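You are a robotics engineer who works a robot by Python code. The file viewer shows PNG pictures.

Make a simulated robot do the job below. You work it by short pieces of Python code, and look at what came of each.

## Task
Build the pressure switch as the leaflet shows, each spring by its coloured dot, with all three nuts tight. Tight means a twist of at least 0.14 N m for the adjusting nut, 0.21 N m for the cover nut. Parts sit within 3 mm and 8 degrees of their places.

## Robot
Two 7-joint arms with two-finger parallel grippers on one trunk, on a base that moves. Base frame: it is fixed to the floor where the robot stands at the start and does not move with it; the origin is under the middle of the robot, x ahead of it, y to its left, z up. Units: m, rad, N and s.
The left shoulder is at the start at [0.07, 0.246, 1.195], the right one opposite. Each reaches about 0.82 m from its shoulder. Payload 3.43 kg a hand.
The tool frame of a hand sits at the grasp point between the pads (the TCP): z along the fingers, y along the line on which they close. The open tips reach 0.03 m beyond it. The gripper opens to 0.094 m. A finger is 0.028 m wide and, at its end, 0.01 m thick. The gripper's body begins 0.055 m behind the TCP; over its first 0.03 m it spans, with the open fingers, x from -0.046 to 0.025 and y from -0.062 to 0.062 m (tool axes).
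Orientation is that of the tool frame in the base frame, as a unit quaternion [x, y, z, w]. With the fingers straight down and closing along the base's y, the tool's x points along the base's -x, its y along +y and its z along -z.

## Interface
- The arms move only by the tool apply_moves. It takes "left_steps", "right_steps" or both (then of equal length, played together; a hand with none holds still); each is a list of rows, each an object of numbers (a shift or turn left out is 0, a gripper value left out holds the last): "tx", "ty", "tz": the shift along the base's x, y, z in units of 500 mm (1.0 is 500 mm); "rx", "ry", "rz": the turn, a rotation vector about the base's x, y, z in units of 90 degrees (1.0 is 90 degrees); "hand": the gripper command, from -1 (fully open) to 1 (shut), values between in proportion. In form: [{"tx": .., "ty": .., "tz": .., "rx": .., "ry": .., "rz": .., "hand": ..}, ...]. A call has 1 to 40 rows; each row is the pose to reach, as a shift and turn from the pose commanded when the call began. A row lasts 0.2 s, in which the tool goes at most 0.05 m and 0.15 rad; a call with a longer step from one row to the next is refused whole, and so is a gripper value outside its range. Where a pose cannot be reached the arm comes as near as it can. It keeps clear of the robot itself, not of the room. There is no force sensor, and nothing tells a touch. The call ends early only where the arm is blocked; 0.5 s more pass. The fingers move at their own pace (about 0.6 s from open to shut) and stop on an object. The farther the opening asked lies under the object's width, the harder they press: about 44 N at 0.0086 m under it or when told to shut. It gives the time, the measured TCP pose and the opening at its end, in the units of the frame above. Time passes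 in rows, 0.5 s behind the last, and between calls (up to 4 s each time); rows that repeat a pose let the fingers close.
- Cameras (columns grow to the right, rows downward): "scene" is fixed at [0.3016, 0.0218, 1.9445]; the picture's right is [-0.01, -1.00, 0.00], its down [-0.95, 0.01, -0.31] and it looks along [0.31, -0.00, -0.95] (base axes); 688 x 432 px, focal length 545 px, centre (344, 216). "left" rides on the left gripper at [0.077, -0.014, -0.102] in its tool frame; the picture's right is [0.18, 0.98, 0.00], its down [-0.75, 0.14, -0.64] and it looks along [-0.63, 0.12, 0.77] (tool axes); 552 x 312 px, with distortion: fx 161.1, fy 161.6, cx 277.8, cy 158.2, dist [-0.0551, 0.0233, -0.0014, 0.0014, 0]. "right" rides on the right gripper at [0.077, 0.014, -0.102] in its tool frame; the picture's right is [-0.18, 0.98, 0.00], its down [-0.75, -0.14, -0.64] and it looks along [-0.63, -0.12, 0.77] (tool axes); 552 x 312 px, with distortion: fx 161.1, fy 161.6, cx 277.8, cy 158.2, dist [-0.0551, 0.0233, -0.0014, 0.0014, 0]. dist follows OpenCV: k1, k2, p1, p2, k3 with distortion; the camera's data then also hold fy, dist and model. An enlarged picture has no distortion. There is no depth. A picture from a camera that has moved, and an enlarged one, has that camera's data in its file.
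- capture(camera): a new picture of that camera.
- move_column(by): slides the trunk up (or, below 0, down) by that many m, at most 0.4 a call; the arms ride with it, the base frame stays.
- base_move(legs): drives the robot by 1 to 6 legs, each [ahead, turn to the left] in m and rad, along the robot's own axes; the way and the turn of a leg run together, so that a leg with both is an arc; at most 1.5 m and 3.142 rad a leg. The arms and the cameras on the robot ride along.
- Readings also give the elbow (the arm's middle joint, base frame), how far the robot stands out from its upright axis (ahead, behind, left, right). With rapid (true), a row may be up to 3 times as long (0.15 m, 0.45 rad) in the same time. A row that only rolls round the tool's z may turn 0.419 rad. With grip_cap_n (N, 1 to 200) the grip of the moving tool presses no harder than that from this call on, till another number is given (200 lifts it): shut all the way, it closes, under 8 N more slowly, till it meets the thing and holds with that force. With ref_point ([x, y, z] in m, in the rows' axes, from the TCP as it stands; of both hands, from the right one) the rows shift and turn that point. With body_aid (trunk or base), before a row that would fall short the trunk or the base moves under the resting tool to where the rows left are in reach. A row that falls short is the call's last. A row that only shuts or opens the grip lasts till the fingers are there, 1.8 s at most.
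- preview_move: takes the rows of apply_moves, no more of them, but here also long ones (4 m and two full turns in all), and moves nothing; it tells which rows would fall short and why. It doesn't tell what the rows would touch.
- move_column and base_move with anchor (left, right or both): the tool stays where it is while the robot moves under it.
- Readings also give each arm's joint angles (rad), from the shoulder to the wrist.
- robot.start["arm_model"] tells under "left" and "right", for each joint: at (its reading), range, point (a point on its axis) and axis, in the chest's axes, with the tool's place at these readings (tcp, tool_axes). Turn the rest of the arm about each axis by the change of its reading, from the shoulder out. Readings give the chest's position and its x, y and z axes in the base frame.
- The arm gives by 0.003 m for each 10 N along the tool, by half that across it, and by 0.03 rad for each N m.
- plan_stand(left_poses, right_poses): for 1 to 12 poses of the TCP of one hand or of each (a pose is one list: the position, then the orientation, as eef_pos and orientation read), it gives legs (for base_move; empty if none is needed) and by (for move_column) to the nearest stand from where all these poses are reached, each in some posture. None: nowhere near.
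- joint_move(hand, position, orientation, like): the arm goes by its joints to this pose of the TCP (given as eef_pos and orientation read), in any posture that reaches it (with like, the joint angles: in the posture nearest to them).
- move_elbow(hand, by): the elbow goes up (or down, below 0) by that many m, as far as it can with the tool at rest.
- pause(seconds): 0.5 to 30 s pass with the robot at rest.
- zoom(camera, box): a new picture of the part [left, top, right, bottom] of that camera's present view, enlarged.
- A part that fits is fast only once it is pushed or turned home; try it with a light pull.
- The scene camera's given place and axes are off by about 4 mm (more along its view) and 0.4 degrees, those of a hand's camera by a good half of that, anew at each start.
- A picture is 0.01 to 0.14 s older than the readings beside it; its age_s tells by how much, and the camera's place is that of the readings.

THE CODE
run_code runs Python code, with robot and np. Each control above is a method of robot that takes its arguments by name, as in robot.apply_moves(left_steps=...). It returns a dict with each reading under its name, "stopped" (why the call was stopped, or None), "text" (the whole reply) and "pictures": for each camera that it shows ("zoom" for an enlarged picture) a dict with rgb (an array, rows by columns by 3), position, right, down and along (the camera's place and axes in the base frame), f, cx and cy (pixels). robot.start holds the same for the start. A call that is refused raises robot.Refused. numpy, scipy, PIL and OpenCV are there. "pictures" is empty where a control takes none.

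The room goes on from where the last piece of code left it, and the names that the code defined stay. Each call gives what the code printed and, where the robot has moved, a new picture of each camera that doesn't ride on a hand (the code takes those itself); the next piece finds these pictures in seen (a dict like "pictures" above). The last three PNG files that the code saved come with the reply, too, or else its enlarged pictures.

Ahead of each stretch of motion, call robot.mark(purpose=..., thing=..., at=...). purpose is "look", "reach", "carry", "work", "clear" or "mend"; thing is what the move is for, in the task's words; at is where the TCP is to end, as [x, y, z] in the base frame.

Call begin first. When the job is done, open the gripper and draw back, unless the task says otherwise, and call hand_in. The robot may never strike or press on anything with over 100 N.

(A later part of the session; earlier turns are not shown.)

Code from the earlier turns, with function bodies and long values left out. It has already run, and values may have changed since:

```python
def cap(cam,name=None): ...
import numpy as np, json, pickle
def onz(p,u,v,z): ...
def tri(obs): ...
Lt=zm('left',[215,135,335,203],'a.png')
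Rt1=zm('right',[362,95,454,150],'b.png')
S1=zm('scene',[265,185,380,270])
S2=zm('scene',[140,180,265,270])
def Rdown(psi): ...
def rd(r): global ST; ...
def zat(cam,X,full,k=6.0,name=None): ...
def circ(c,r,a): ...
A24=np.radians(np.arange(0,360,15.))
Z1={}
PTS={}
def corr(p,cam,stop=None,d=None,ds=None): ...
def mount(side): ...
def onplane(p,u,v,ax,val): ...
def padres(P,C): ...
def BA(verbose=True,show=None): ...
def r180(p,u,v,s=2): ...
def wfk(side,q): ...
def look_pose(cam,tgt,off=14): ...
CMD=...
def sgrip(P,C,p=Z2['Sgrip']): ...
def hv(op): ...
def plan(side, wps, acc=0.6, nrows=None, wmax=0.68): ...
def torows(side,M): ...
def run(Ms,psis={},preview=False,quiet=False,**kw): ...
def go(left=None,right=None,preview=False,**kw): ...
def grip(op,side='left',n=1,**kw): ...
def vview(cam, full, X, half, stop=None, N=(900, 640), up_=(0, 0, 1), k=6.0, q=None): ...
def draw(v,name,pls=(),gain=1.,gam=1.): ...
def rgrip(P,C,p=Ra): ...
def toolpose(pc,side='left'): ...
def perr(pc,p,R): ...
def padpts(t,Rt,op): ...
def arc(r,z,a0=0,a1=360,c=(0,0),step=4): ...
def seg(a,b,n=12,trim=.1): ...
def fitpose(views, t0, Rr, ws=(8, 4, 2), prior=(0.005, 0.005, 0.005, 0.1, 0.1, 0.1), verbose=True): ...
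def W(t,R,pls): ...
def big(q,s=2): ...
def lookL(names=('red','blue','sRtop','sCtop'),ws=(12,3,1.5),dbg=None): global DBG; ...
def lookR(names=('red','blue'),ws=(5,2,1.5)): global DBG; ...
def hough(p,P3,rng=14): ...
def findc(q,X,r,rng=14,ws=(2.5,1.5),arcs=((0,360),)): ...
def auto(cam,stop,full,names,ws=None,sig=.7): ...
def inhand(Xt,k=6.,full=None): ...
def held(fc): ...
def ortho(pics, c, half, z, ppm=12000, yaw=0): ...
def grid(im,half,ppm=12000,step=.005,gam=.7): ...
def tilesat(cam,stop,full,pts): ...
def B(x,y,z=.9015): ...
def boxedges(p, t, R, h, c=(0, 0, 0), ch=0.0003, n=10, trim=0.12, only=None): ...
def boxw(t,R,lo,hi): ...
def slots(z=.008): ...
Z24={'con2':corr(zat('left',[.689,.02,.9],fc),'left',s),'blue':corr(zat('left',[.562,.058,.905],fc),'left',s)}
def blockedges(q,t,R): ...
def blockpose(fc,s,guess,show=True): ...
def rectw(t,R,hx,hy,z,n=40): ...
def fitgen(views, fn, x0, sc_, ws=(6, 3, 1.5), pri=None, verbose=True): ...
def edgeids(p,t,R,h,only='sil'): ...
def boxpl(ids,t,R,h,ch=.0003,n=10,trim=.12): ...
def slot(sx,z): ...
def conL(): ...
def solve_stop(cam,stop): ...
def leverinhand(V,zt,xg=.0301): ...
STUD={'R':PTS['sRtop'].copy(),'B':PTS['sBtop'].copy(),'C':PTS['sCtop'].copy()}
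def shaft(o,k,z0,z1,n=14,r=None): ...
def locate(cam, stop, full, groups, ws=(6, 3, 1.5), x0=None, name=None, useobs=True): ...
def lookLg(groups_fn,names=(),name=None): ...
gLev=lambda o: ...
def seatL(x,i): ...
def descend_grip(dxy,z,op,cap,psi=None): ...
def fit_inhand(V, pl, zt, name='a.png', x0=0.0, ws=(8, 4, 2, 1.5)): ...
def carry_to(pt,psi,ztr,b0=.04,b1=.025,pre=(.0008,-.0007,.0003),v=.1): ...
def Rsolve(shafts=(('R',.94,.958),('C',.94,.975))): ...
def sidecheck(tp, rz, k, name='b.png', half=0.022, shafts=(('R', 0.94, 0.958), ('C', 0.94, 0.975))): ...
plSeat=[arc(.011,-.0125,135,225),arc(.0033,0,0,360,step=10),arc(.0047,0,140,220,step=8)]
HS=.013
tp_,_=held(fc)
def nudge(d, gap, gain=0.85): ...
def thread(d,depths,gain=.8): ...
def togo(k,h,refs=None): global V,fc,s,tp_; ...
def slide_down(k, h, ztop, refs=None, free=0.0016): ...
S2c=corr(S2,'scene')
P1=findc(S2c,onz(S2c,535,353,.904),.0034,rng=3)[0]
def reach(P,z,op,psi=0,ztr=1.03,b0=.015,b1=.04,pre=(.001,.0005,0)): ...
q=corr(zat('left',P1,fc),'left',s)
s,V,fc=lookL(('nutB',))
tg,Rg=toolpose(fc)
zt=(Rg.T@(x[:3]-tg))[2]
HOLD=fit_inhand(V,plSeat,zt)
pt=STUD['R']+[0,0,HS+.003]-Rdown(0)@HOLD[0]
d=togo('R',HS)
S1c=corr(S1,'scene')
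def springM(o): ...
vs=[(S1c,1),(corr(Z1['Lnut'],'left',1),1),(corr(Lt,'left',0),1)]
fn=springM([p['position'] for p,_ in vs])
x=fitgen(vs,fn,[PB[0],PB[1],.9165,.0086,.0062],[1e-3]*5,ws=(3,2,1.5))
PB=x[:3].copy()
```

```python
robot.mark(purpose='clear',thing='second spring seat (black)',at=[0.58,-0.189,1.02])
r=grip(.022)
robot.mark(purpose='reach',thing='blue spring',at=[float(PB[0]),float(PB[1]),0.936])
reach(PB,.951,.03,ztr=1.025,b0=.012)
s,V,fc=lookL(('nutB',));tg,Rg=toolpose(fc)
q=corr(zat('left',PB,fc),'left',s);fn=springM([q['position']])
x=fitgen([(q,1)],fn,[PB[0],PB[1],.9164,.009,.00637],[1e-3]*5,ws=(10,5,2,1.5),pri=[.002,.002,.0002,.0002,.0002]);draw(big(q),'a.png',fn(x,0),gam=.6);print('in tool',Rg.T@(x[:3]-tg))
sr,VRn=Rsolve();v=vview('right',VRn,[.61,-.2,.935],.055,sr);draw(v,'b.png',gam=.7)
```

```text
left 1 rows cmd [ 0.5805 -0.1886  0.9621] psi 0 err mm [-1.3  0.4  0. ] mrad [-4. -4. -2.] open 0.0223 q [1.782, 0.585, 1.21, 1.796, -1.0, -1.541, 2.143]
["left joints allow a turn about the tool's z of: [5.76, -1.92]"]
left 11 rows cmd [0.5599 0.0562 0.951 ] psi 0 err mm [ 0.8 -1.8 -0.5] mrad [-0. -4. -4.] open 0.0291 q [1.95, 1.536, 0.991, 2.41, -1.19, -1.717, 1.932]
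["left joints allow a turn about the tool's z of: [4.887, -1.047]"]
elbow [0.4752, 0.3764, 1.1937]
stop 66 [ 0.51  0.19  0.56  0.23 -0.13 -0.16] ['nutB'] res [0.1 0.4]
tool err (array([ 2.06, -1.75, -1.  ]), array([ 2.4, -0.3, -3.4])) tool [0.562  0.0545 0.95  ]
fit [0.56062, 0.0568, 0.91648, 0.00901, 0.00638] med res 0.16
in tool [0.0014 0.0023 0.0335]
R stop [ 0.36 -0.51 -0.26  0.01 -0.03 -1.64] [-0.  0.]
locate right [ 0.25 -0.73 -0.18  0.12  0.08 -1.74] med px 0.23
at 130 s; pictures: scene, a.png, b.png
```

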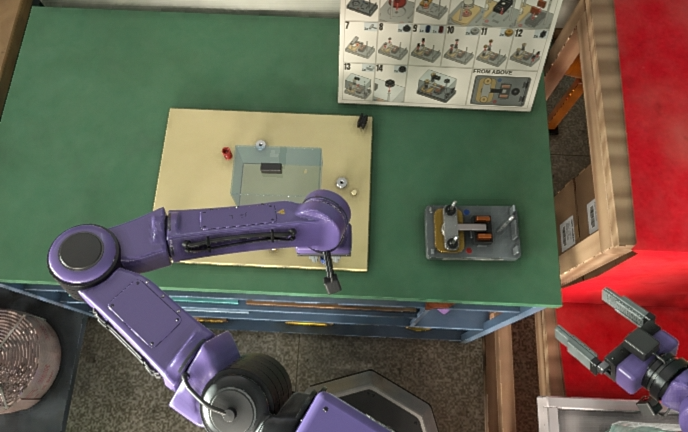

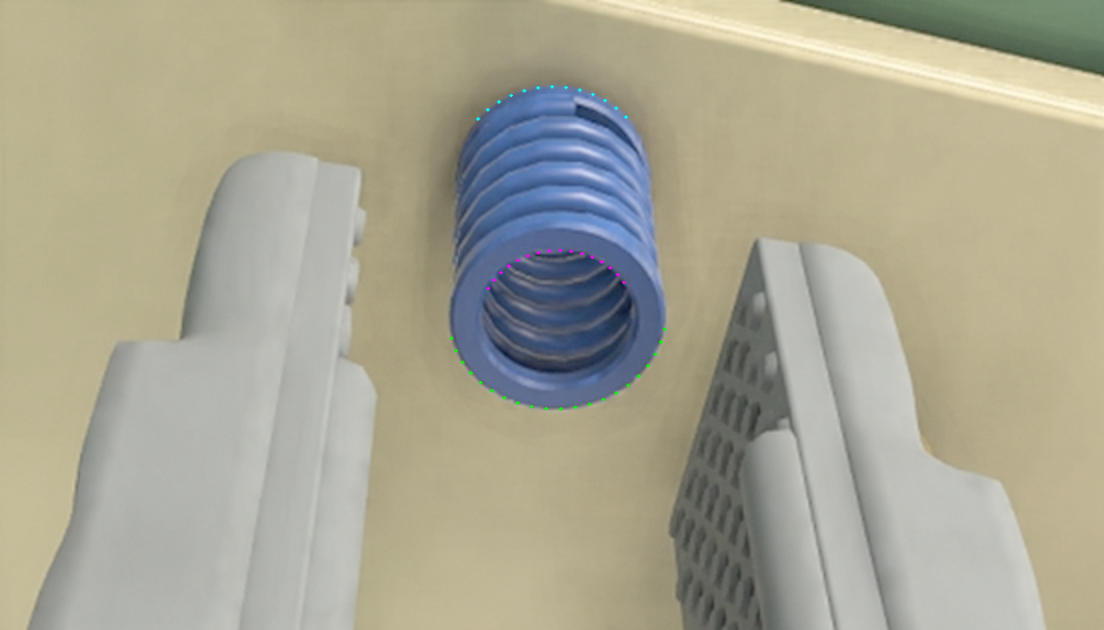

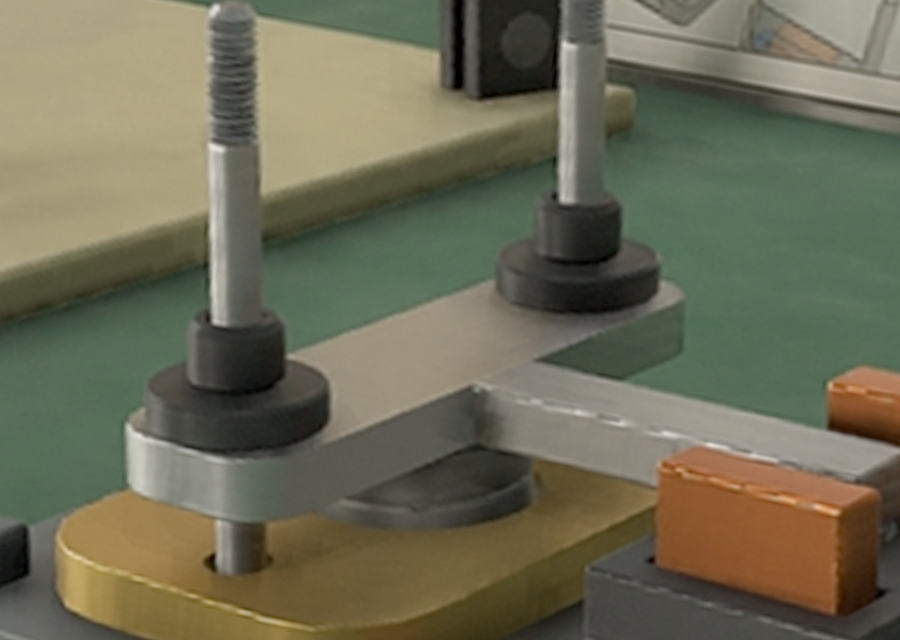

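```python
plSpr=[arc(.009,-.025,135,225,step=6),arc(.00637,0,125,235,step=8),arc(.009,-.0003,-25,25,step=5)];HSP=.0254
descend_grip(.9*(x[:2]-tg[:2]),.9368,.027,20)
s,V,fc=lookL(('nutB',));tg,Rg=toolpose(fc);zt=(Rg.T@(x[:3]-tg))[2]
HOLD=fit_inhand(V,plSpr,zt)
pt=np.r_[STUD['B'][:2],.9403+HSP+.003]-Rdown(0)@HOLD[0]
robot.mark(purpose='carry',thing='blue spring',at=[float(pt[0]),float(pt[1]),0.977])
carry_to(pt,0,1.065,b0=.07,b1=.02,pre=(.0015,-.0005,.0006),v=.08)
d=togo('B',HSP);v=sidecheck(tp_,[(.009,-.025,0)],'B',half=.03)
```

```text
left 2 rows cmd [0.5587 0.0583 0.9368] psi 0 err mm [ 2.3 -0.8  0.1] mrad [-0. -2. -4.] open 0.0274 q [1.925, 1.543, 0.965, 2.409, -1.248, -1.674, 1.913]
["left joints allow a turn about the tool's z of: [4.887, -1.047]"]
left 1 rows cmd [0.5587 0.0583 0.9368] psi 0 err mm [ 2.4 -0.7  0. ] mrad [-0. -2. -4.] open 0.0169 q [1.925, 1.541, 0.963, 2.409, -1.248, -1.674, 1.913]
["left joints allow a turn about the tool's z of: [4.887, -1.047]"]
stop 67 [ 0.33  0.37  0.74  0.27 -0.1  -0.09] ['nutB'] res [0.2 0.4]
tool err (array([ 1.57, -0.73, -0.75]), array([ 2.8,  0.2, -4.5])) tool [0.5603 0.0576 0.936 ]
in hand [-0.27 -0.03 19.56]
left 14 rows cmd [ 0.6489 -0.1898  0.9877] psi 0 err mm [-0.2 -1.4 -1.7] mrad [-0. -2. -4.] open 0.0169 q [1.777, 0.578, 1.253, 1.569, -0.904, -1.642, 1.965]
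["left joints allow a turn about the tool's z of: [5.585, -2.094]"]
stop 68 [-0.17  1.38 -0.37  0.31  0.78  0.25] ['sRtop', 'sCtop', 'blue', 'red'] res [-0.4  0.1  0.1  0.4  0.3 -0.1  0.4 -0.7]
tool err (array([ 0.28, -1.32, -0.42]), array([ 1.2, -0.5, -2.8])) tool [ 0.6492 -0.1911  0.9872]
to go [ 1.21  0.79 35.28]
R stop [ 0.38 -0.54 -0.28 -0.03 -0.03 -1.67] [-0.  0.]
locate right [ 0.34 -0.76 -0.24  0.12  0.11 -1.89] med px 0.25
at 135 s; pictures: scene, a.png, b.png
```

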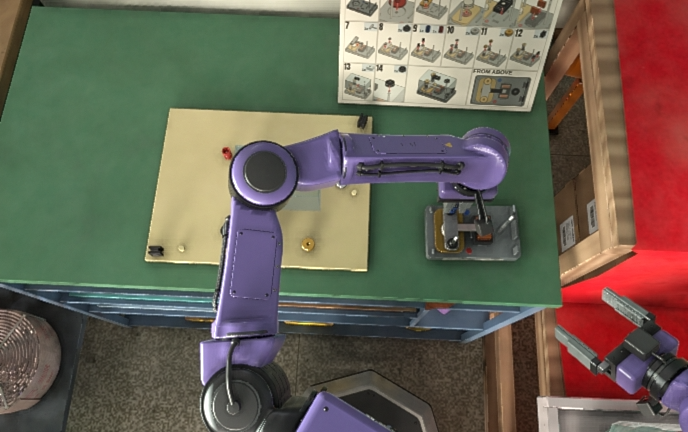

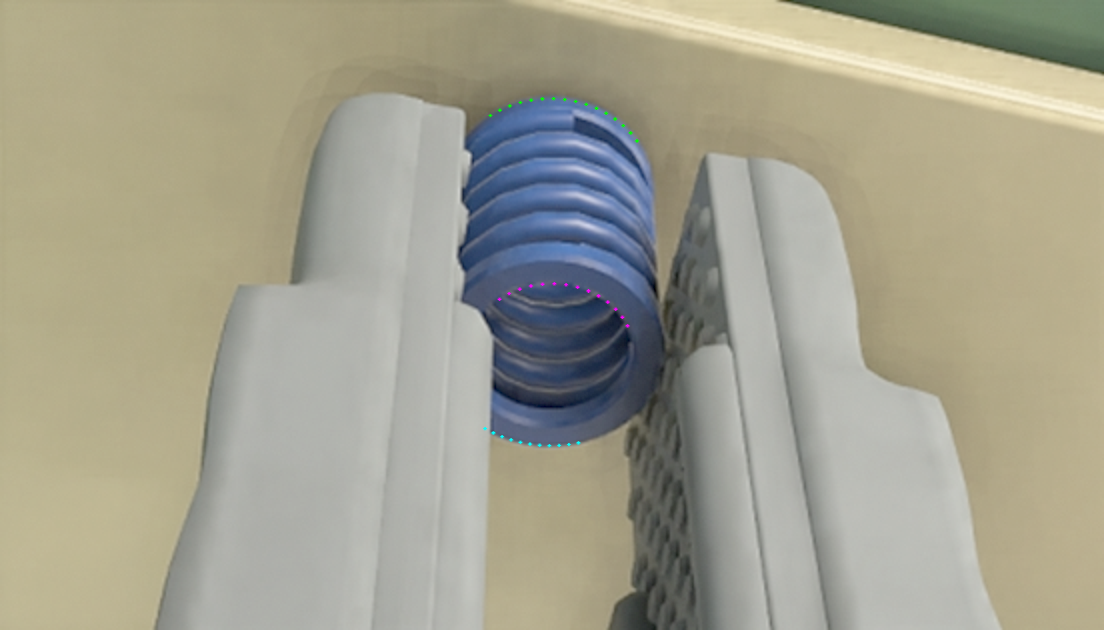

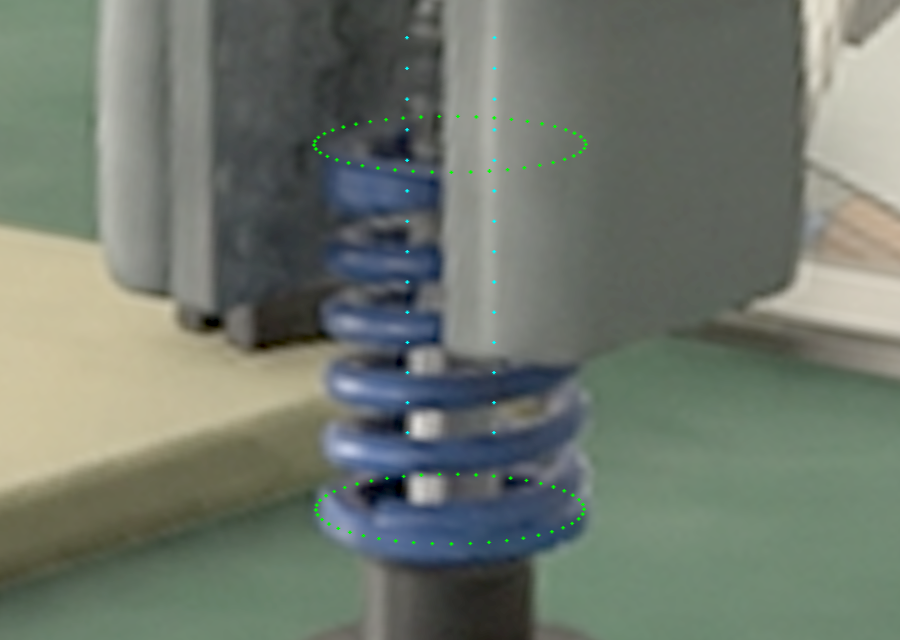

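```python
x0,y0,z0=CMD['left'][0];dz=.9322+HSP+.0008-tp_[2]
M=np.array([[x0+.85*d[0],y0+.85*d[1],z0+k,0,0,0,0] for k in(0,-.002,-.006,dz)]);r=run({'left':M})
d=togo('B',HSP);print(tp_);v=sidecheck(tp_,[(.009,-.0254,0)],'B',half=.03)
```

```text
left 4 rows cmd [ 0.6499 -0.1891  0.9784] psi 0 err mm [-0.3 -1.6 -1.1] mrad [-0. -2. -4.] open 0.0169 q [1.763, 0.576, 1.244, 1.562, -0.922, -1.62, 1.951]
["left joints allow a turn about the tool's z of: [5.236, -2.094]"]
stop 69 [-0.78  0.55 -0.   -0.48  0.41  0.  ] ['sRtop', 'sCtop', 'blue', 'red'] res [ 0.4 -0.1  0.2  0.2 -0.5 -0.  -0.2 -0.3]
tool err (array([ 1.25, -1.29, -0.48]), array([ 2.6,  0.9, -1.7])) tool [ 0.6512 -0.1904  0.9779]
to go [-0.76  0.07 44.62]
[ 0.6514 -0.1904  0.9583]
R stop [ 0.41 -0.58 -0.28 -0.04 -0.06 -1.71] [-0.1  0. ]
locate right [ 0.26 -0.84 -0.17  0.11  0.08 -1.78] med px 0.25
at 136 s; pictures: scene, b.png
```

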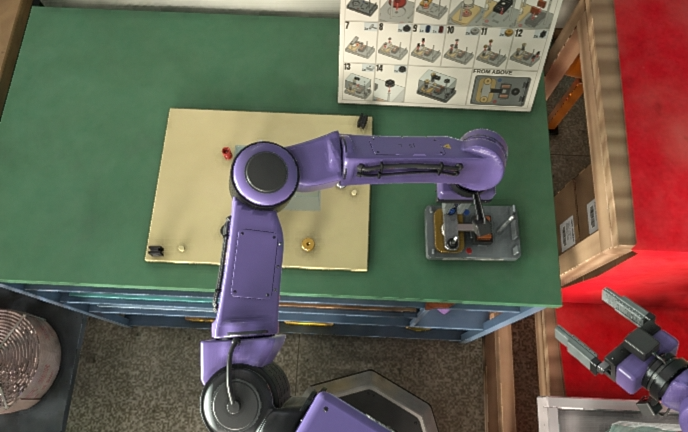

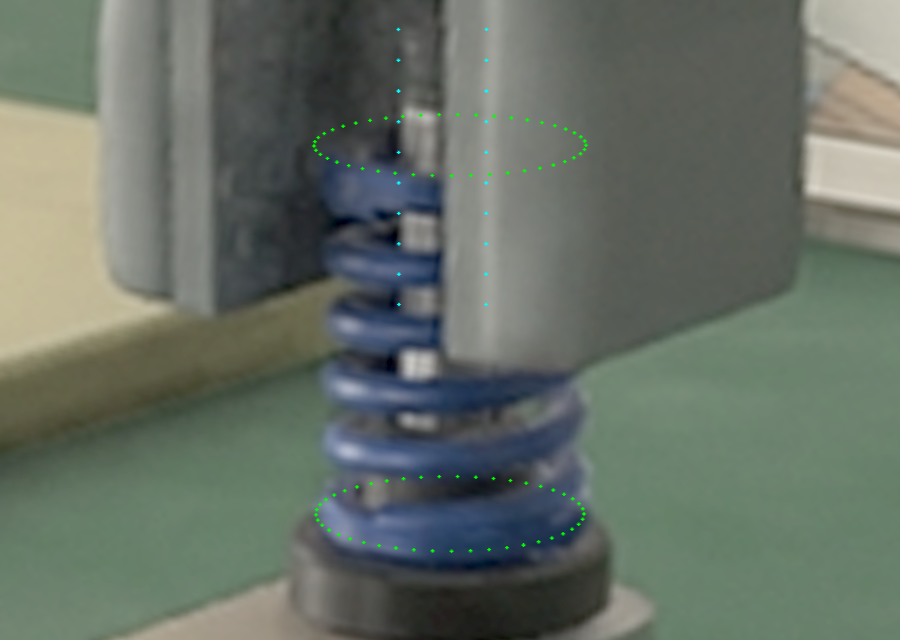

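```python
robot.mark(purpose='clear',thing='blue spring',at=[0.65,-0.189,1.03])
r=grip(.028)
PR=PTS['redsp'].copy();PR[2]=.9165;print(PR)
robot.mark(purpose='reach',thing='red spring',at=[float(PR[0]),float(PR[1]),0.936])
reach(PR,.951,.03,psi=42,ztr=1.045,b0=.03,b1=.03,pre=(.0005,0,0))
s,V,fc=lookL(('wash2',));tg,Rg=toolpose(fc)
q=corr(zat('left',PR,fc),'left',s);fn=springM([q['position']])
x=fitgen([(q,1)],fn,[PR[0],PR[1],.9164,.009,.00637],[1e-3]*5,ws=(10,5,2,1.5),pri=[.002,.002,.0002,.0002,.0002]);draw(big(q),'a.png',fn(x,0),gam=.6);print('in tool',Rg.T@(x[:3]-tg))
sr,VRn=Rsolve();v=vview('right',VRn,[.61,-.2,.945],.055,sr);draw(v,'b.png',gam=.7)
```

```text
left 1 rows cmd [ 0.6499 -0.1891  0.9784] psi 0 err mm [-0.3 -1.7 -1.3] mrad [-0. -2. -4.] open 0.0281 q [1.763, 0.576, 1.244, 1.562, -0.922, -1.62, 1.951]
["left joints allow a turn about the tool's z of: [5.236, -2.094]"]
[0.785  0.2621 0.9165]
left 17 rows cmd [0.7845 0.2621 0.951 ] psi 42 err mm [-0.6  1.3 -0.3] mrad [-3.3  3.  -2.9] open 0.0289 q [2.025, 1.559, 0.956, 1.478, -1.031, -1.698, 1.696]
["left joints allow a turn about the tool's z of: [4.712, -1.222]"]
elbow [0.4767, 0.3802, 1.1936]
stop 70 [-0.14  0.17 -0.06  0.05  0.03 -0.03] ['wash2'] res [ 0.1 -0. ]
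tool err (array([ 0.67,  0.55, -0.02]), array([-0.6,  4.5, -2.1])) tool [0.7852 0.2626 0.951 ]
fit [0.78486, 0.26182, 0.91682, 0.00901, 0.00645] med res 0.23
in tool [ 0.0007 -0.0005  0.0342]
R stop [ 0.04 -0.38 -0.64 -0.13  0.44 -1.36] [ 0.1 -0.2]
locate right [-0.02 -0.64 -0.58  0.02  0.6  -1.61] med px 0.28
at 141 s; pictures: scene, a.png, b.png
```

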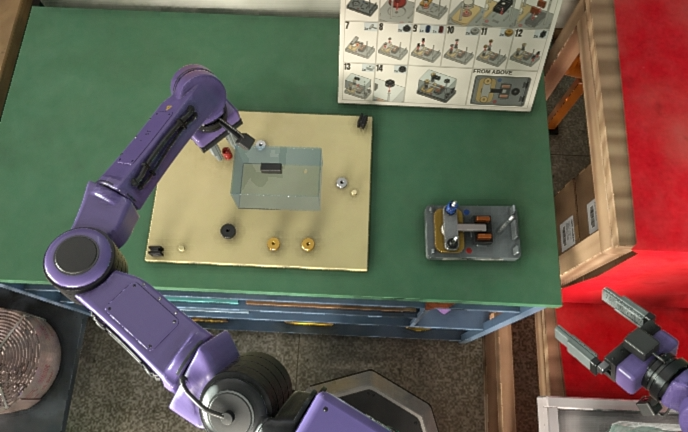

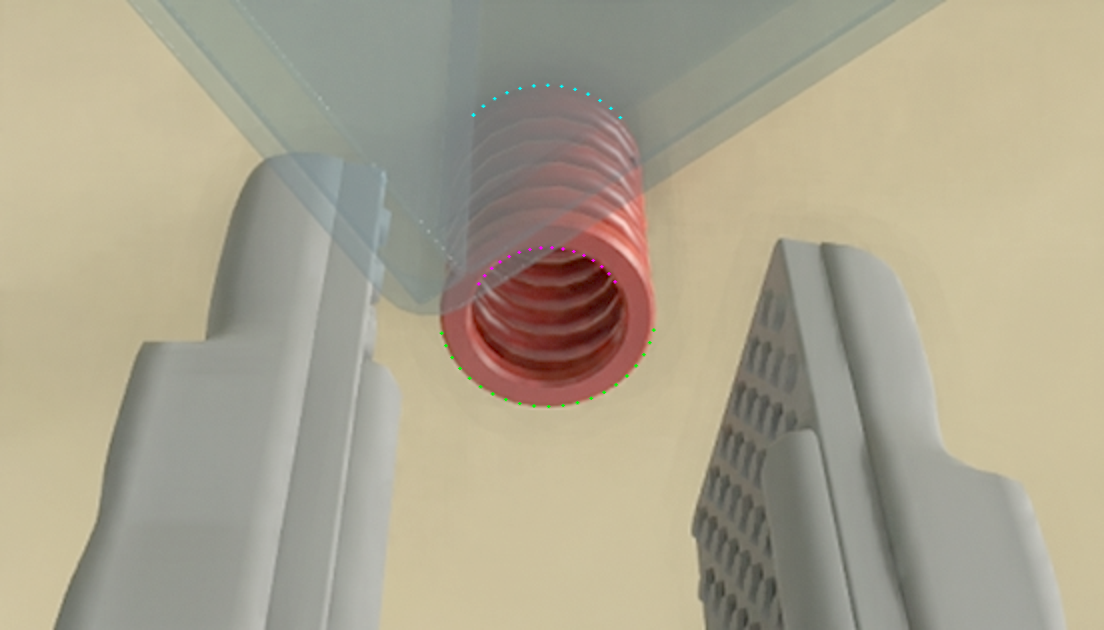

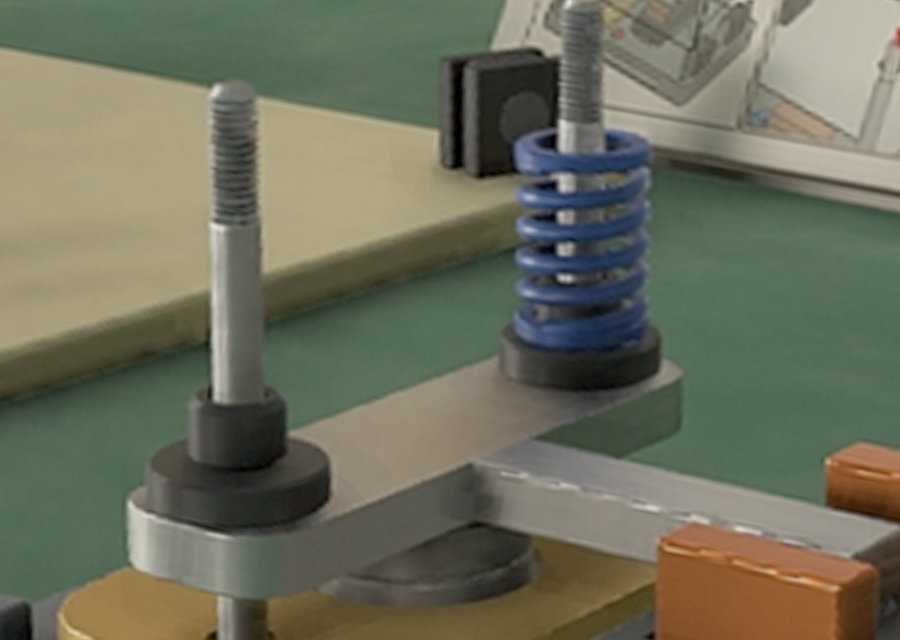

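```python
descend_grip(.9*(x[:2]-tg[:2]),.936,.027,20)
s,V,fc=lookL(('wash2',));tg,Rg=toolpose(fc);zt=(Rg.T@(x[:3]-tg))[2]
HOLD=fit_inhand(V,plSpr,zt);HSP=.026
pt=np.r_[STUD['R'][:2],.9402+HSP+.003]-Rdown(0)@HOLD[0]
robot.mark(purpose='carry',thing='red spring',at=[float(pt[0]),float(pt[1]),0.978])
carry_to(pt,0,1.072,b0=.025,b1=.02,pre=(.0008,-.0008,0),v=.08)
d=togo('R',HSP);print(tp_);v=sidecheck(tp_,[(.009,-.026,0)],'R',half=.03,shafts=(('C',.94,.975),))
```

```text
left 2 rows cmd [0.7842 0.2613 0.936 ] psi 42 err mm [-0.7  0.1 -2.3] mrad [-3.3  3.  -1. ] open 0.0272 q [2.002, 1.546, 0.93, 1.473, -1.047, -1.634, 1.672]
["left joints allow a turn about the tool's z of: [4.538, -1.222]"]
left 1 rows cmd [0.7842 0.2613 0.936 ] psi 42 err mm [-0.2  2.  -1.1] mrad [ 1.4 -3.7 -1. ] open 0.0167 q [2.005, 1.557, 0.934, 1.484, -1.058, -1.632, 1.676]
["left joints allow a turn about the tool's z of: [4.538, -1.222]"]
stop 71 [-0.04 -0.41 -0.02 -0.05  0.01 -0.04] ['wash2'] res [-0.1 -0.1]
tool err (array([-0.44,  0.27, -0.06]), array([-2.4, -4.1,  0.7])) tool [0.7838 0.2616 0.9359]
in hand [-0.95  0.04 19.12]
left 21 rows cmd [ 0.5808 -0.1888  0.9883] psi 0 err mm [ 0.4 -0.7  1.2] mrad [-2.  0.  4.] open 0.0167 q [1.792, 0.602, 1.271, 1.792, -0.941, -1.628, 2.169]
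["left joints allow a turn about the tool's z of: [5.76, -1.92]"]
stop 72 [-0.34 -0.25 -1.07 -0.13  0.25 -0.02] ['sCtop', 'blue', 'red'] res [ 0.3 -0.  -0.2 -0.2 -0.3 -0.1]
tool err (array([ 0.96, -0.8 ,  1.23]), array([-0.5,  1.3,  3.5])) tool [ 0.5818 -0.1896  0.9895]
to go [-0.14  0.   33.11]
[ 0.5827 -0.1896  0.9704]
R stop [ 0.   -0.35 -0.68 -0.13  0.49 -1.31] [ 0.1 -0.2]
locate right [-0.21 -0.64 -0.55  0.01  0.62 -1.52] med px 0.24
at 148 s; pictures: scene, a.png, b.png
```

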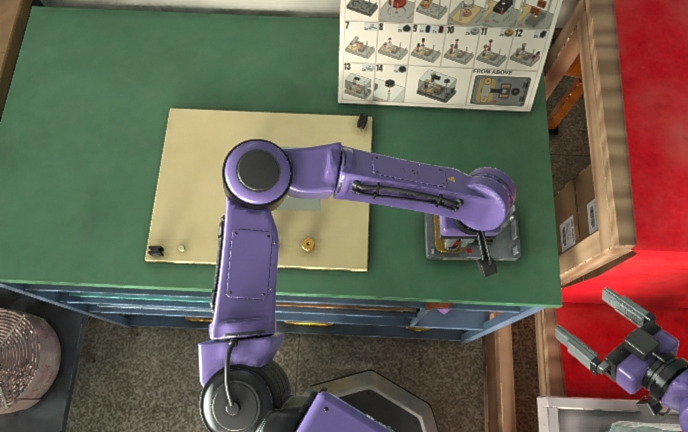

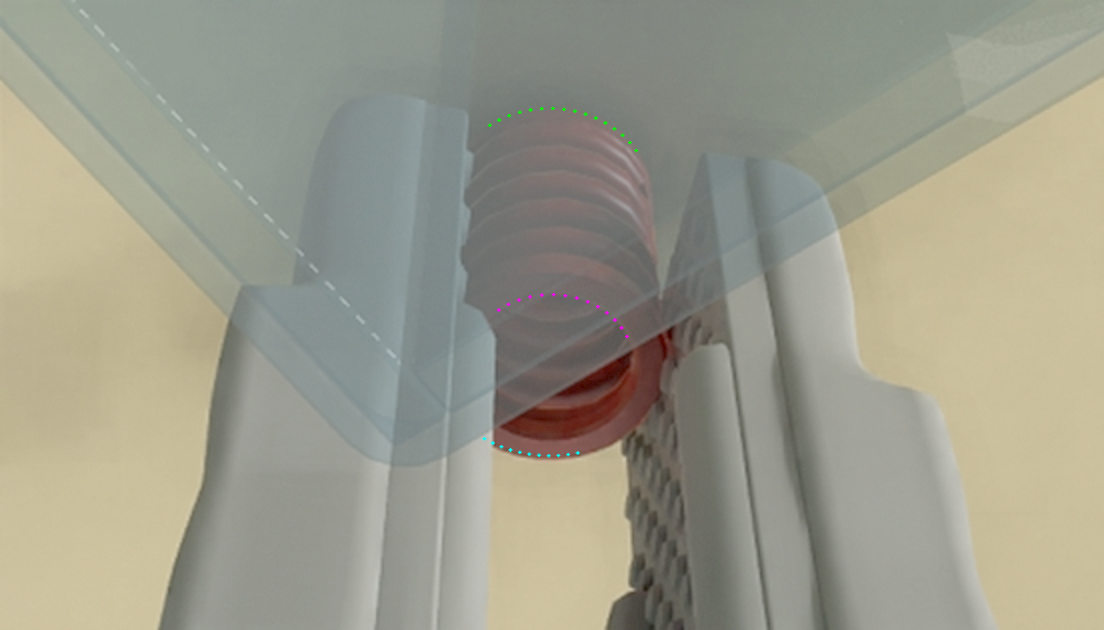

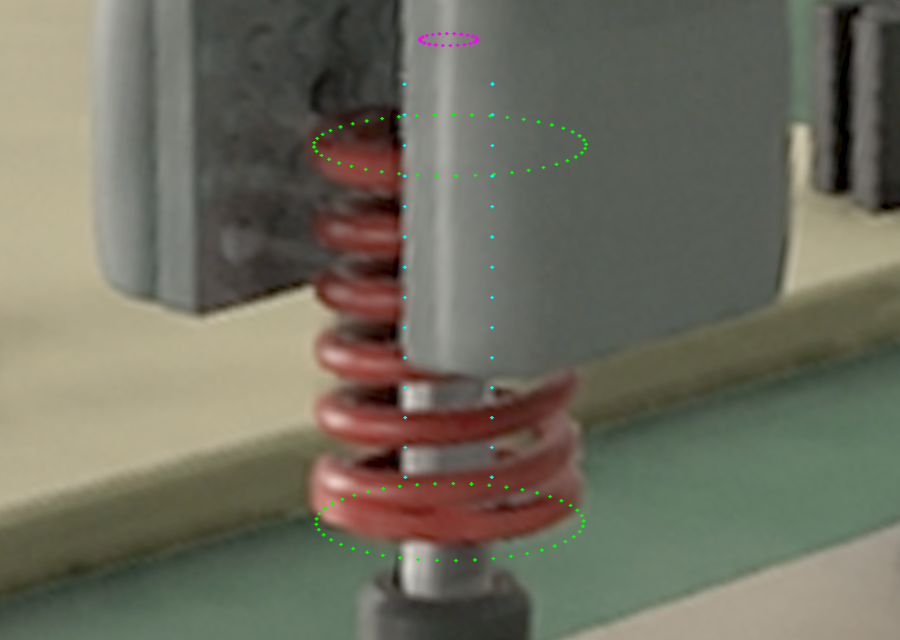

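```python
x0,y0,z0=CMD['left'][0];dz=.9322+HSP+.0002-tp_[2]
M=np.array([[x0+.0002,y0,z0+k,0,0,0,0] for k in(-.003,-.007,-.0105,dz)]);r=run({'left':M})
d=togo('R',HSP);print(tp_);v=sidecheck(tp_,[(.009,-.026,0)],'R',half=.03,shafts=(('C',.94,.975),))
```

```text
left 4 rows cmd [ 0.581  -0.1888  0.9763] psi 0 err mm [-0.2 -1.9 -0.2] mrad [-2.  0.  4.] open 0.0167 q [1.773, 0.597, 1.257, 1.789, -0.97, -1.6, 2.161]
["left joints allow a turn about the tool's z of: [5.76, -1.92]"]
stop 73 [-0.91 -0.91 -0.08  0.66 -0.43 -0.5 ] ['sCtop', 'blue', 'red'] res [-0.6 -0.8  0.5  0.3  0.1  0.4]
tool err (array([ 0.99, -0.84,  0.66]), array([-2.5,  2.4,  4.3])) tool [ 0.582  -0.1897  0.977 ]
to go [-0.35  0.08 45.7 ]
[ 0.5829 -0.1897  0.9578]
R stop [ 0.03 -0.37 -0.66 -0.13  0.46 -1.34] [ 0.1 -0.2]
locate right [-0.18 -0.69 -0.52  0.01  0.6  -1.56] med px 0.30
at 149 s; pictures: scene, b.png
```

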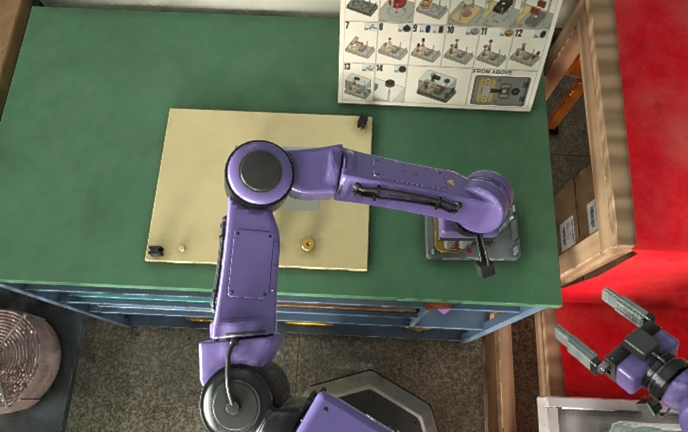

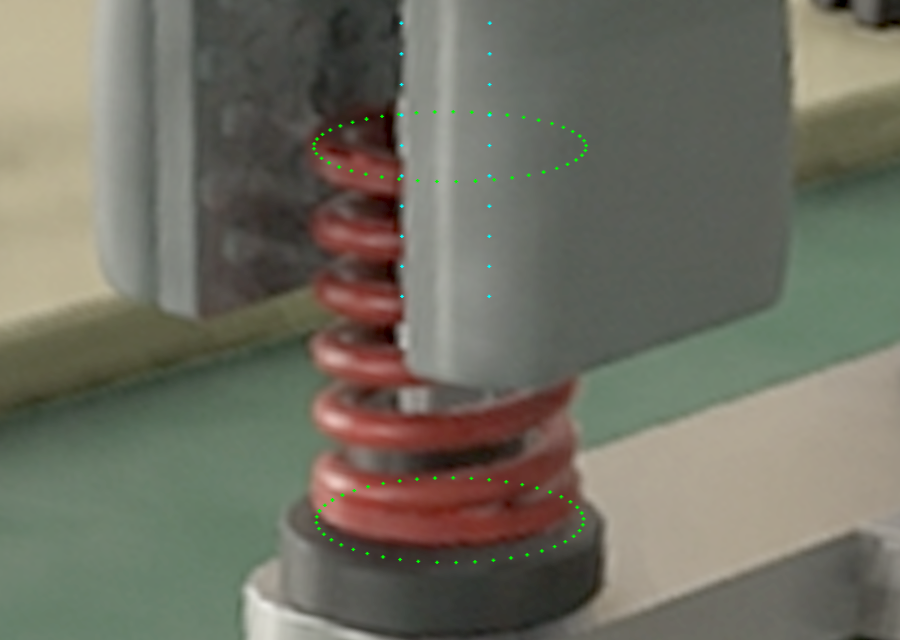

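```python
robot.mark(purpose='clear',thing='red spring',at=[0.581,-0.189,1.03])
r=grip(.028)
PW=PTS['wash2'].copy();print(PW)
robot.mark(purpose='reach',thing='first washer (grey)',at=[float(PW[0]),float(PW[1]),0.922])
reach(PW,.936,.034,psi=0,ztr=1.047,b0=.03,b1=.02,pre=(0,0,0))
s,V,fc=lookL(('wash2',));tg,Rg=toolpose(fc)
q=corr(zat('left',PW,fc),'left',s)
def discM(o,rh):
    def fn(x,i):
        c=x[:2];oo=o[i];a0=np.degrees(np.arctan2(oo[1]-c[1],oo[0]-c[0]))
        return [arc(x[3],x[2]-.0004,a0+110,a0+250,c=c,step=6),arc(rh,x[2],a0+60,a0+300,c=c,step=10),arc(x[3],.8915,a0-50,a0+50,c=c,step=6)]
    return fn
fn=discM([q['position']],.0042)
x=fitgen([(q,1)],fn,[PW[0],PW[1],.899,.011],[1e-3]*4,ws=(8,4,2,1.5),pri=[.002,.002,.0002,.001]);draw(big(q),'a.png',fn(x,0),gam=.6);print('in tool',Rg.T@(x[:3]-tg))
sr,VRn=Rsolve((('C',.94,.975),));v=vview('right',VRn,[.61,-.2,.95],.055,sr);draw(v,'b.png',[circ(np.r_[STUD[k][:2],.9577],.009,A24) for k in 'RB'],gam=.7)
```

```text
left 1 rows cmd [ 0.581  -0.1888  0.9763] psi 0 err mm [1.1 0.6 0.7] mrad [-2.  2.  4.] open 0.0278 q [1.775, 0.599, 1.255, 1.791, -0.972, -1.599, 2.159]
["left joints allow a turn about the tool's z of: [5.76, -1.92]"]
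[0.8071 0.194  0.8992]
left 17 rows cmd [0.8071 0.194  0.936 ] psi 0 err mm [ 2.5 -1.1 -0.7] mrad [-2. -2.  0.] open 0.0333 q [1.768, 1.358, 1.136, 1.405, -1.012, -1.595, 1.031]
["left joints allow a turn about the tool's z of: [4.014, -1.92]"]
elbow [0.5165, 0.3413, 1.2006]
stop 74 [-0.05  0.14 -0.01  0.02  0.01 -0.  ] ['wash2'] res [ 0.1 -0. ]
tool err (array([ 2.85, -2.03,  0.27]), array([-2.9,  1.1,  1.1])) tool [0.8099 0.1919 0.9363]
fit [0.80702, 0.19401, 0.89908, 0.01081] med res 0.21
in tool [0.0029 0.0022 0.0372]
R stop [ 0.04 -0.42 -0.71 -0.2   0.48 -1.39] [ 0.1 -0.2]
locate right [-0.16 -0.76 -0.58 -0.03  0.65 -1.6 ] med px 0.25
at 153 s; pictures: scene, a.png, b.png
```

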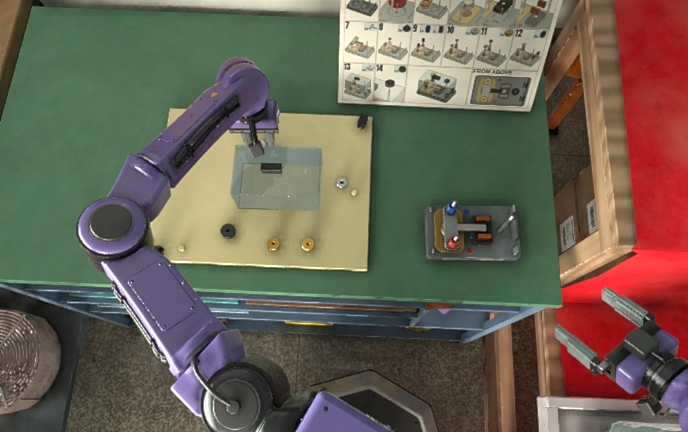

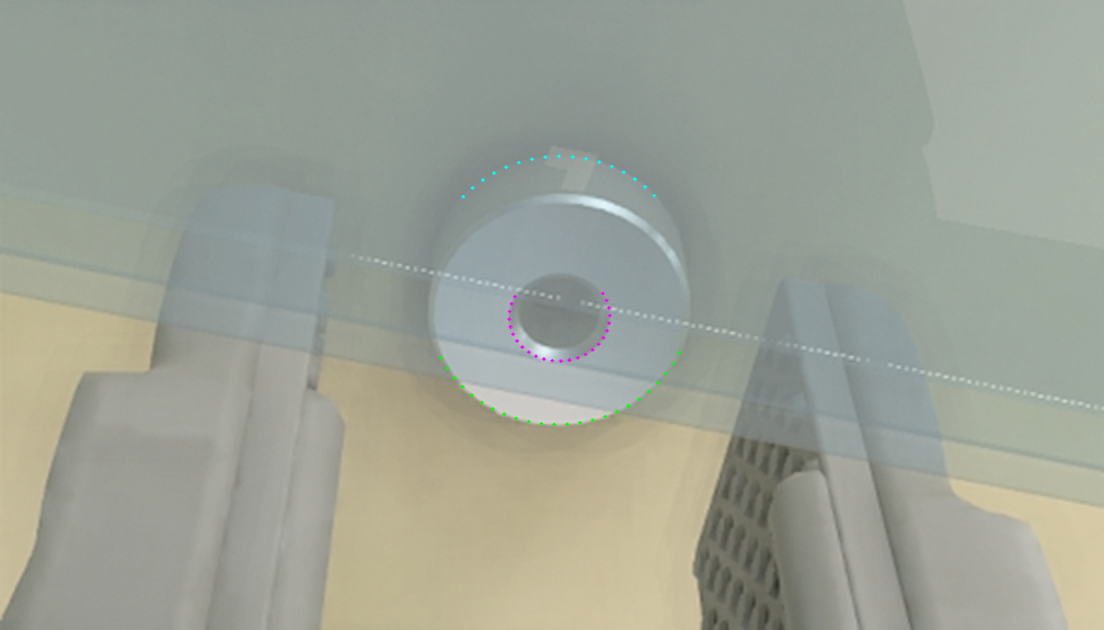

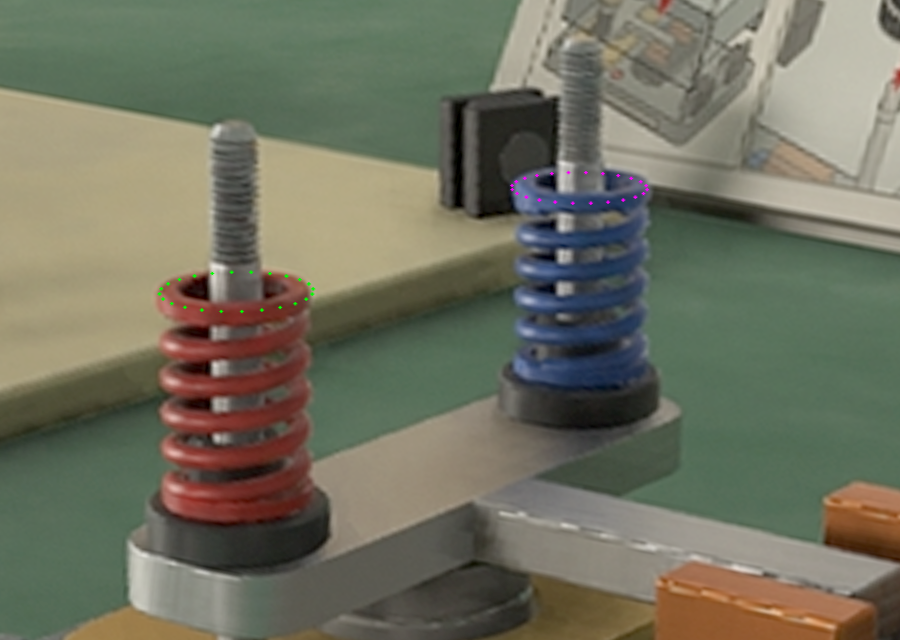

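```python
plW=[arc(.0108,-.0076,135,225,step=6),arc(.0042,0,-120,120,step=10),arc(.0108,-.0004,-30,30,step=5)];HW=.0081
descend_grip(.9*(x[:2]-tg[:2]),.9213,.031,25)
s,V,fc=lookL(('wash2',));tg,Rg=toolpose(fc);zt=(Rg.T@(x[:3]-tg))[2]
HOLD=fit_inhand(V,plW,zt,name=None)
pt=STUD['B']+[0,0,HW+.003]-Rdown(0)@HOLD[0]
robot.mark(purpose='carry',thing='first washer (grey)',at=[float(pt[0]),float(pt[1]),0.989])
carry_to(pt,0,1.04,b0=.02,b1=.02,pre=(.0015,-.0005,.0004))
HOLD=fit_inhand(cap('left'),plW,zt)
d=togo('B',HW);v=sidecheck(tp_,[(.0108,-.0077,-.0004)],'B',shafts=(('C',.94,.975),))
```

```text
left 2 rows cmd [0.8045 0.1958 0.9213] psi 0 err mm [ 3.  -1.2  0.1] mrad [-0. -2.  0.] open 0.0313 q [1.728, 1.365, 1.152, 1.408, -1.031, -1.564, 1.018]
["left joints allow a turn about the tool's z of: [4.014, -1.92]"]
left 1 rows cmd [0.8045 0.1958 0.9213] psi 0 err mm [ 2.9  0.1 -1.2] mrad [-0. -2.  0.] open 0.0193 q [1.73, 1.363, 1.152, 1.407, -1.03, -1.566, 1.016]
["left joints allow a turn about the tool's z of: [4.014, -1.92]"]
stop 75 [-0.38 -1.28 -0.32 -0.06  0.03  0.01] ['wash2'] res [-0.2 -0.2]
tool err (array([ 3.19, -1.61, -0.46]), array([-1.3,  1.5,  1.9])) tool [0.8076 0.1942 0.9208]
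in hand [ 0.52 -0.18 21.76]
left 15 rows cmd [ 0.6497 -0.1896  1.01  ] psi 0 err mm [-3.1  0.9  1.2] mrad [-2. -2.  0.] open 0.0192 q [1.803, 0.597, 1.288, 1.587, -0.862, -1.7, 1.997]
["left joints allow a turn about the tool's z of: [5.585, -2.094]"]
in hand [ 0.47 -0.19 21.76]
rejected sRtop 1.95 0.58
stop 76 [-0.48  0.92  0.74  0.1   0.86  0.  ] ['sCtop', 'blue', 'red'] res [-0.2  0.5 -0.1 -0.1  0.7 -0.6]
tool err (array([-2.3 ,  1.03,  1.46]), array([-3.1, -0.3,  1.8])) tool [ 0.6474 -0.1886  1.0115]
to go [ 3.74 -1.46 -4.06]
R stop [ 0.04 -0.36 -0.62 -0.1   0.43 -1.34] [ 0.1 -0.2]
locate right [-0.14 -0.64 -0.5   0.04  0.56 -1.54] med px 0.27
at 159 s; pictures: scene, a.png, b.png
```

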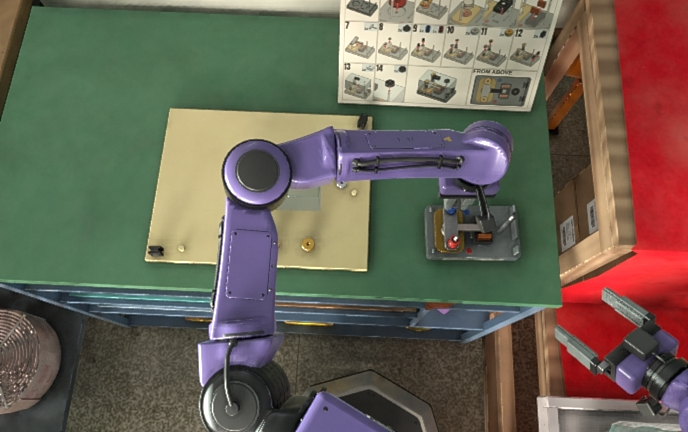

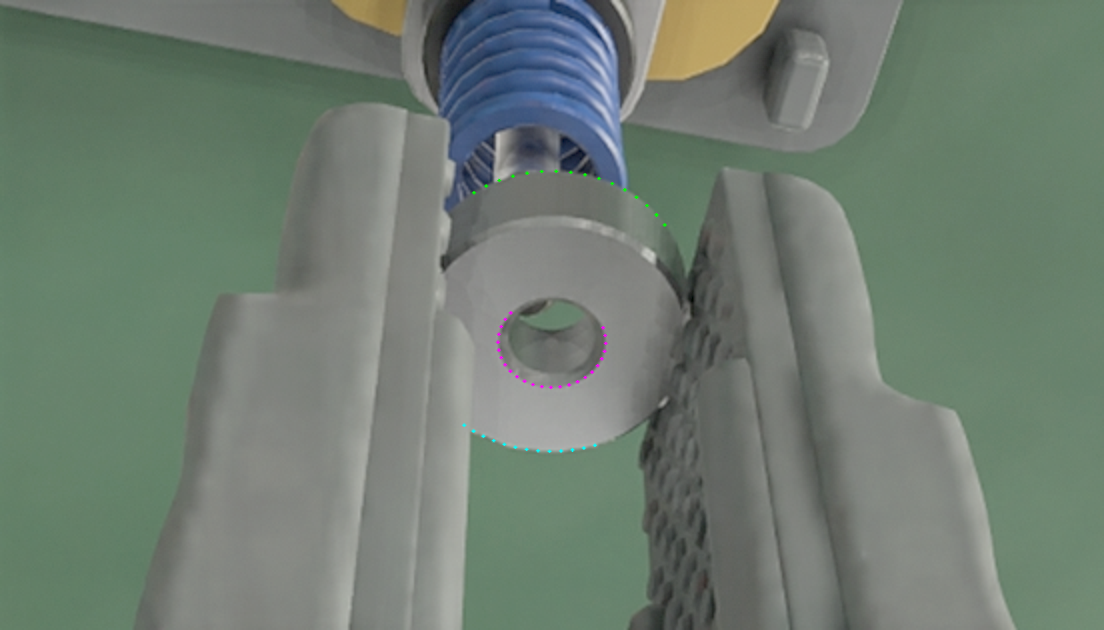

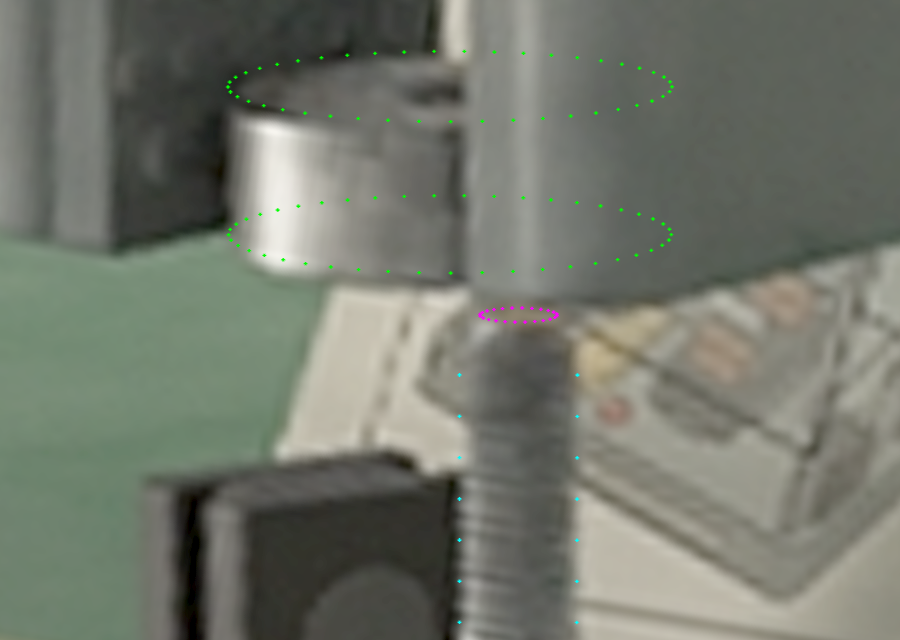

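```python
import inspect
robot.mark(purpose='carry',thing='grey washer',at=[0.6507,-0.1903,0.988])
nudge(d,.001);d=togo('B',HW)
v=sidecheck(tp_,[(.0108,0,-HW)],'B',shafts=(('C',.94,.975),))
```

```text
left 2 rows cmd [ 0.6529 -0.1908  1.007 ] psi 0 err mm [-2.2  0.5 -0.8] mrad [-0. -2. -2.] open 0.0192 q [1.794, 0.588, 1.286, 1.564, -0.867, -1.695, 1.979]
["left joints allow a turn about the tool's z of: [5.585, -2.094]"]
stop 77 [-0.95 -0.41  0.99 -0.29 -0.01  0.4 ] ['sRtop', 'sCtop', 'blue', 'red'] res [ 0.1 -0.6 -0.2  0.3 -0.3  0.1  0.2  0.2]
tool err (array([-0.38,  0.66,  0.76]), array([-2.3,  1.7, -0.5])) tool [ 0.6525 -0.1902  1.0077]
to go [-1.31  0.13 -0.31]
R stop [ 0.08 -0.46 -0.7  -0.22  0.45 -1.43] [ 0.1 -0.2]
locate right [-0.11 -0.78 -0.57 -0.03  0.63 -1.62] med px 0.23
at 160 s; pictures: scene, b.png
```

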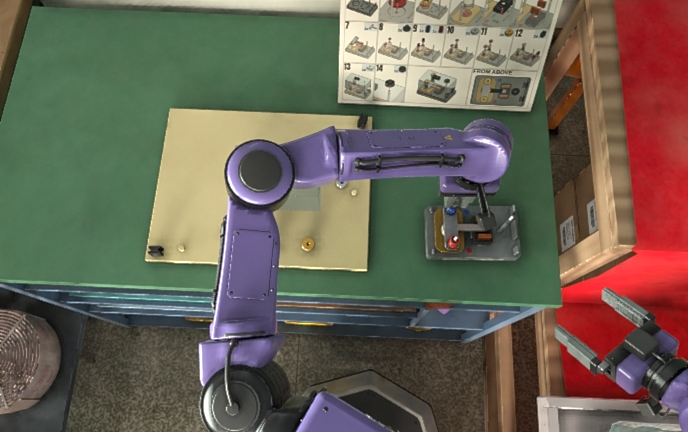

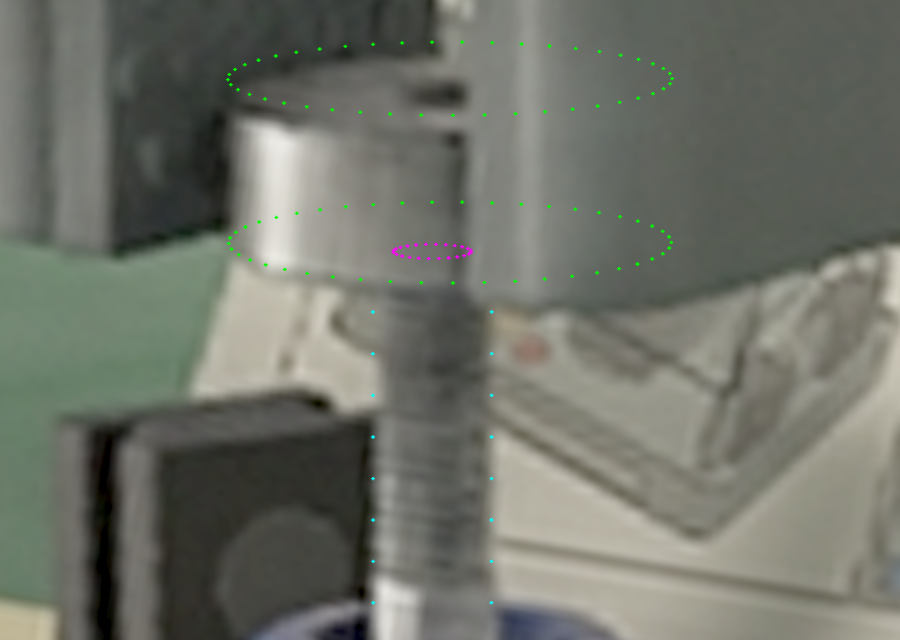

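```python
EZ=[toolpose(fc)[0][2]-CMD['left'][0][2]]
thread(d,(0,.003,.007))
ok=slide_down('B',HW,.958+HW+.0003,free=.0022)
sr,VRn=Rsolve((('C',.94,.975),));v=vview('right',VRn,tp_-[0,0,.006],.025,sr);draw(v,'b.png',gam=.6)
```

```text
left 3 rows cmd [ 0.6518 -0.1907  0.9997] psi 0 err mm [-0.8  0.5  0.6] mrad [ 0.  0. -2.] open 0.0192 q [1.782, 0.585, 1.278, 1.564, -0.881, -1.676, 1.972]
["left joints allow a turn about the tool's z of: [5.585, -2.094]"]
stop 78 [ 0.44  0.28 -0.38  0.26  0.39  0.95] ['sRtop', 'sCtop', 'blue', 'red'] res [-0.5 -0.3  0.2  0.6  0.4 -0.1  0.3 -0.3]
tool err (array([-0.55,  0.19,  0.28]), array([-2.8,  2.2, -0.4])) tool [ 0.6513 -0.1905  0.9999]
to go [-0.08  0.51  7.48]
left 3 rows cmd [ 0.6518 -0.1903  0.9879] psi 0 err mm [-1.2  0.8  0.4] mrad [-0. -2.  0.] open 0.0192 q [1.768, 0.585, 1.265, 1.567, -0.908, -1.648, 1.965]
["left joints allow a turn about the tool's z of: [5.585, -2.094]"]
stop 79 [ 0.03 -0.43 -0.54 -0.2  -0.08 -0.72] ['sRtop', 'sCtop', 'blue', 'red'] res [ 0.2  0.4  0.2 -0.4 -0.8 -0.1 -0.1 -0.1]
tool err (array([-0.73,  0.21,  0.54]), array([-1.8,  1.5,  1.6])) tool [ 0.651  -0.1901  0.9884]
to go [ 0.14  0.06 19.01]
top at [ 0.6505 -0.1903  0.9667]
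R stop [ 0.04 -0.37 -0.64 -0.12  0.44 -1.35] [ 0.1 -0.2]
locate right [-0.15 -0.7  -0.51  0.04  0.6  -1.57] med px 0.24
at 162 s; pictures: scene, b.png
```

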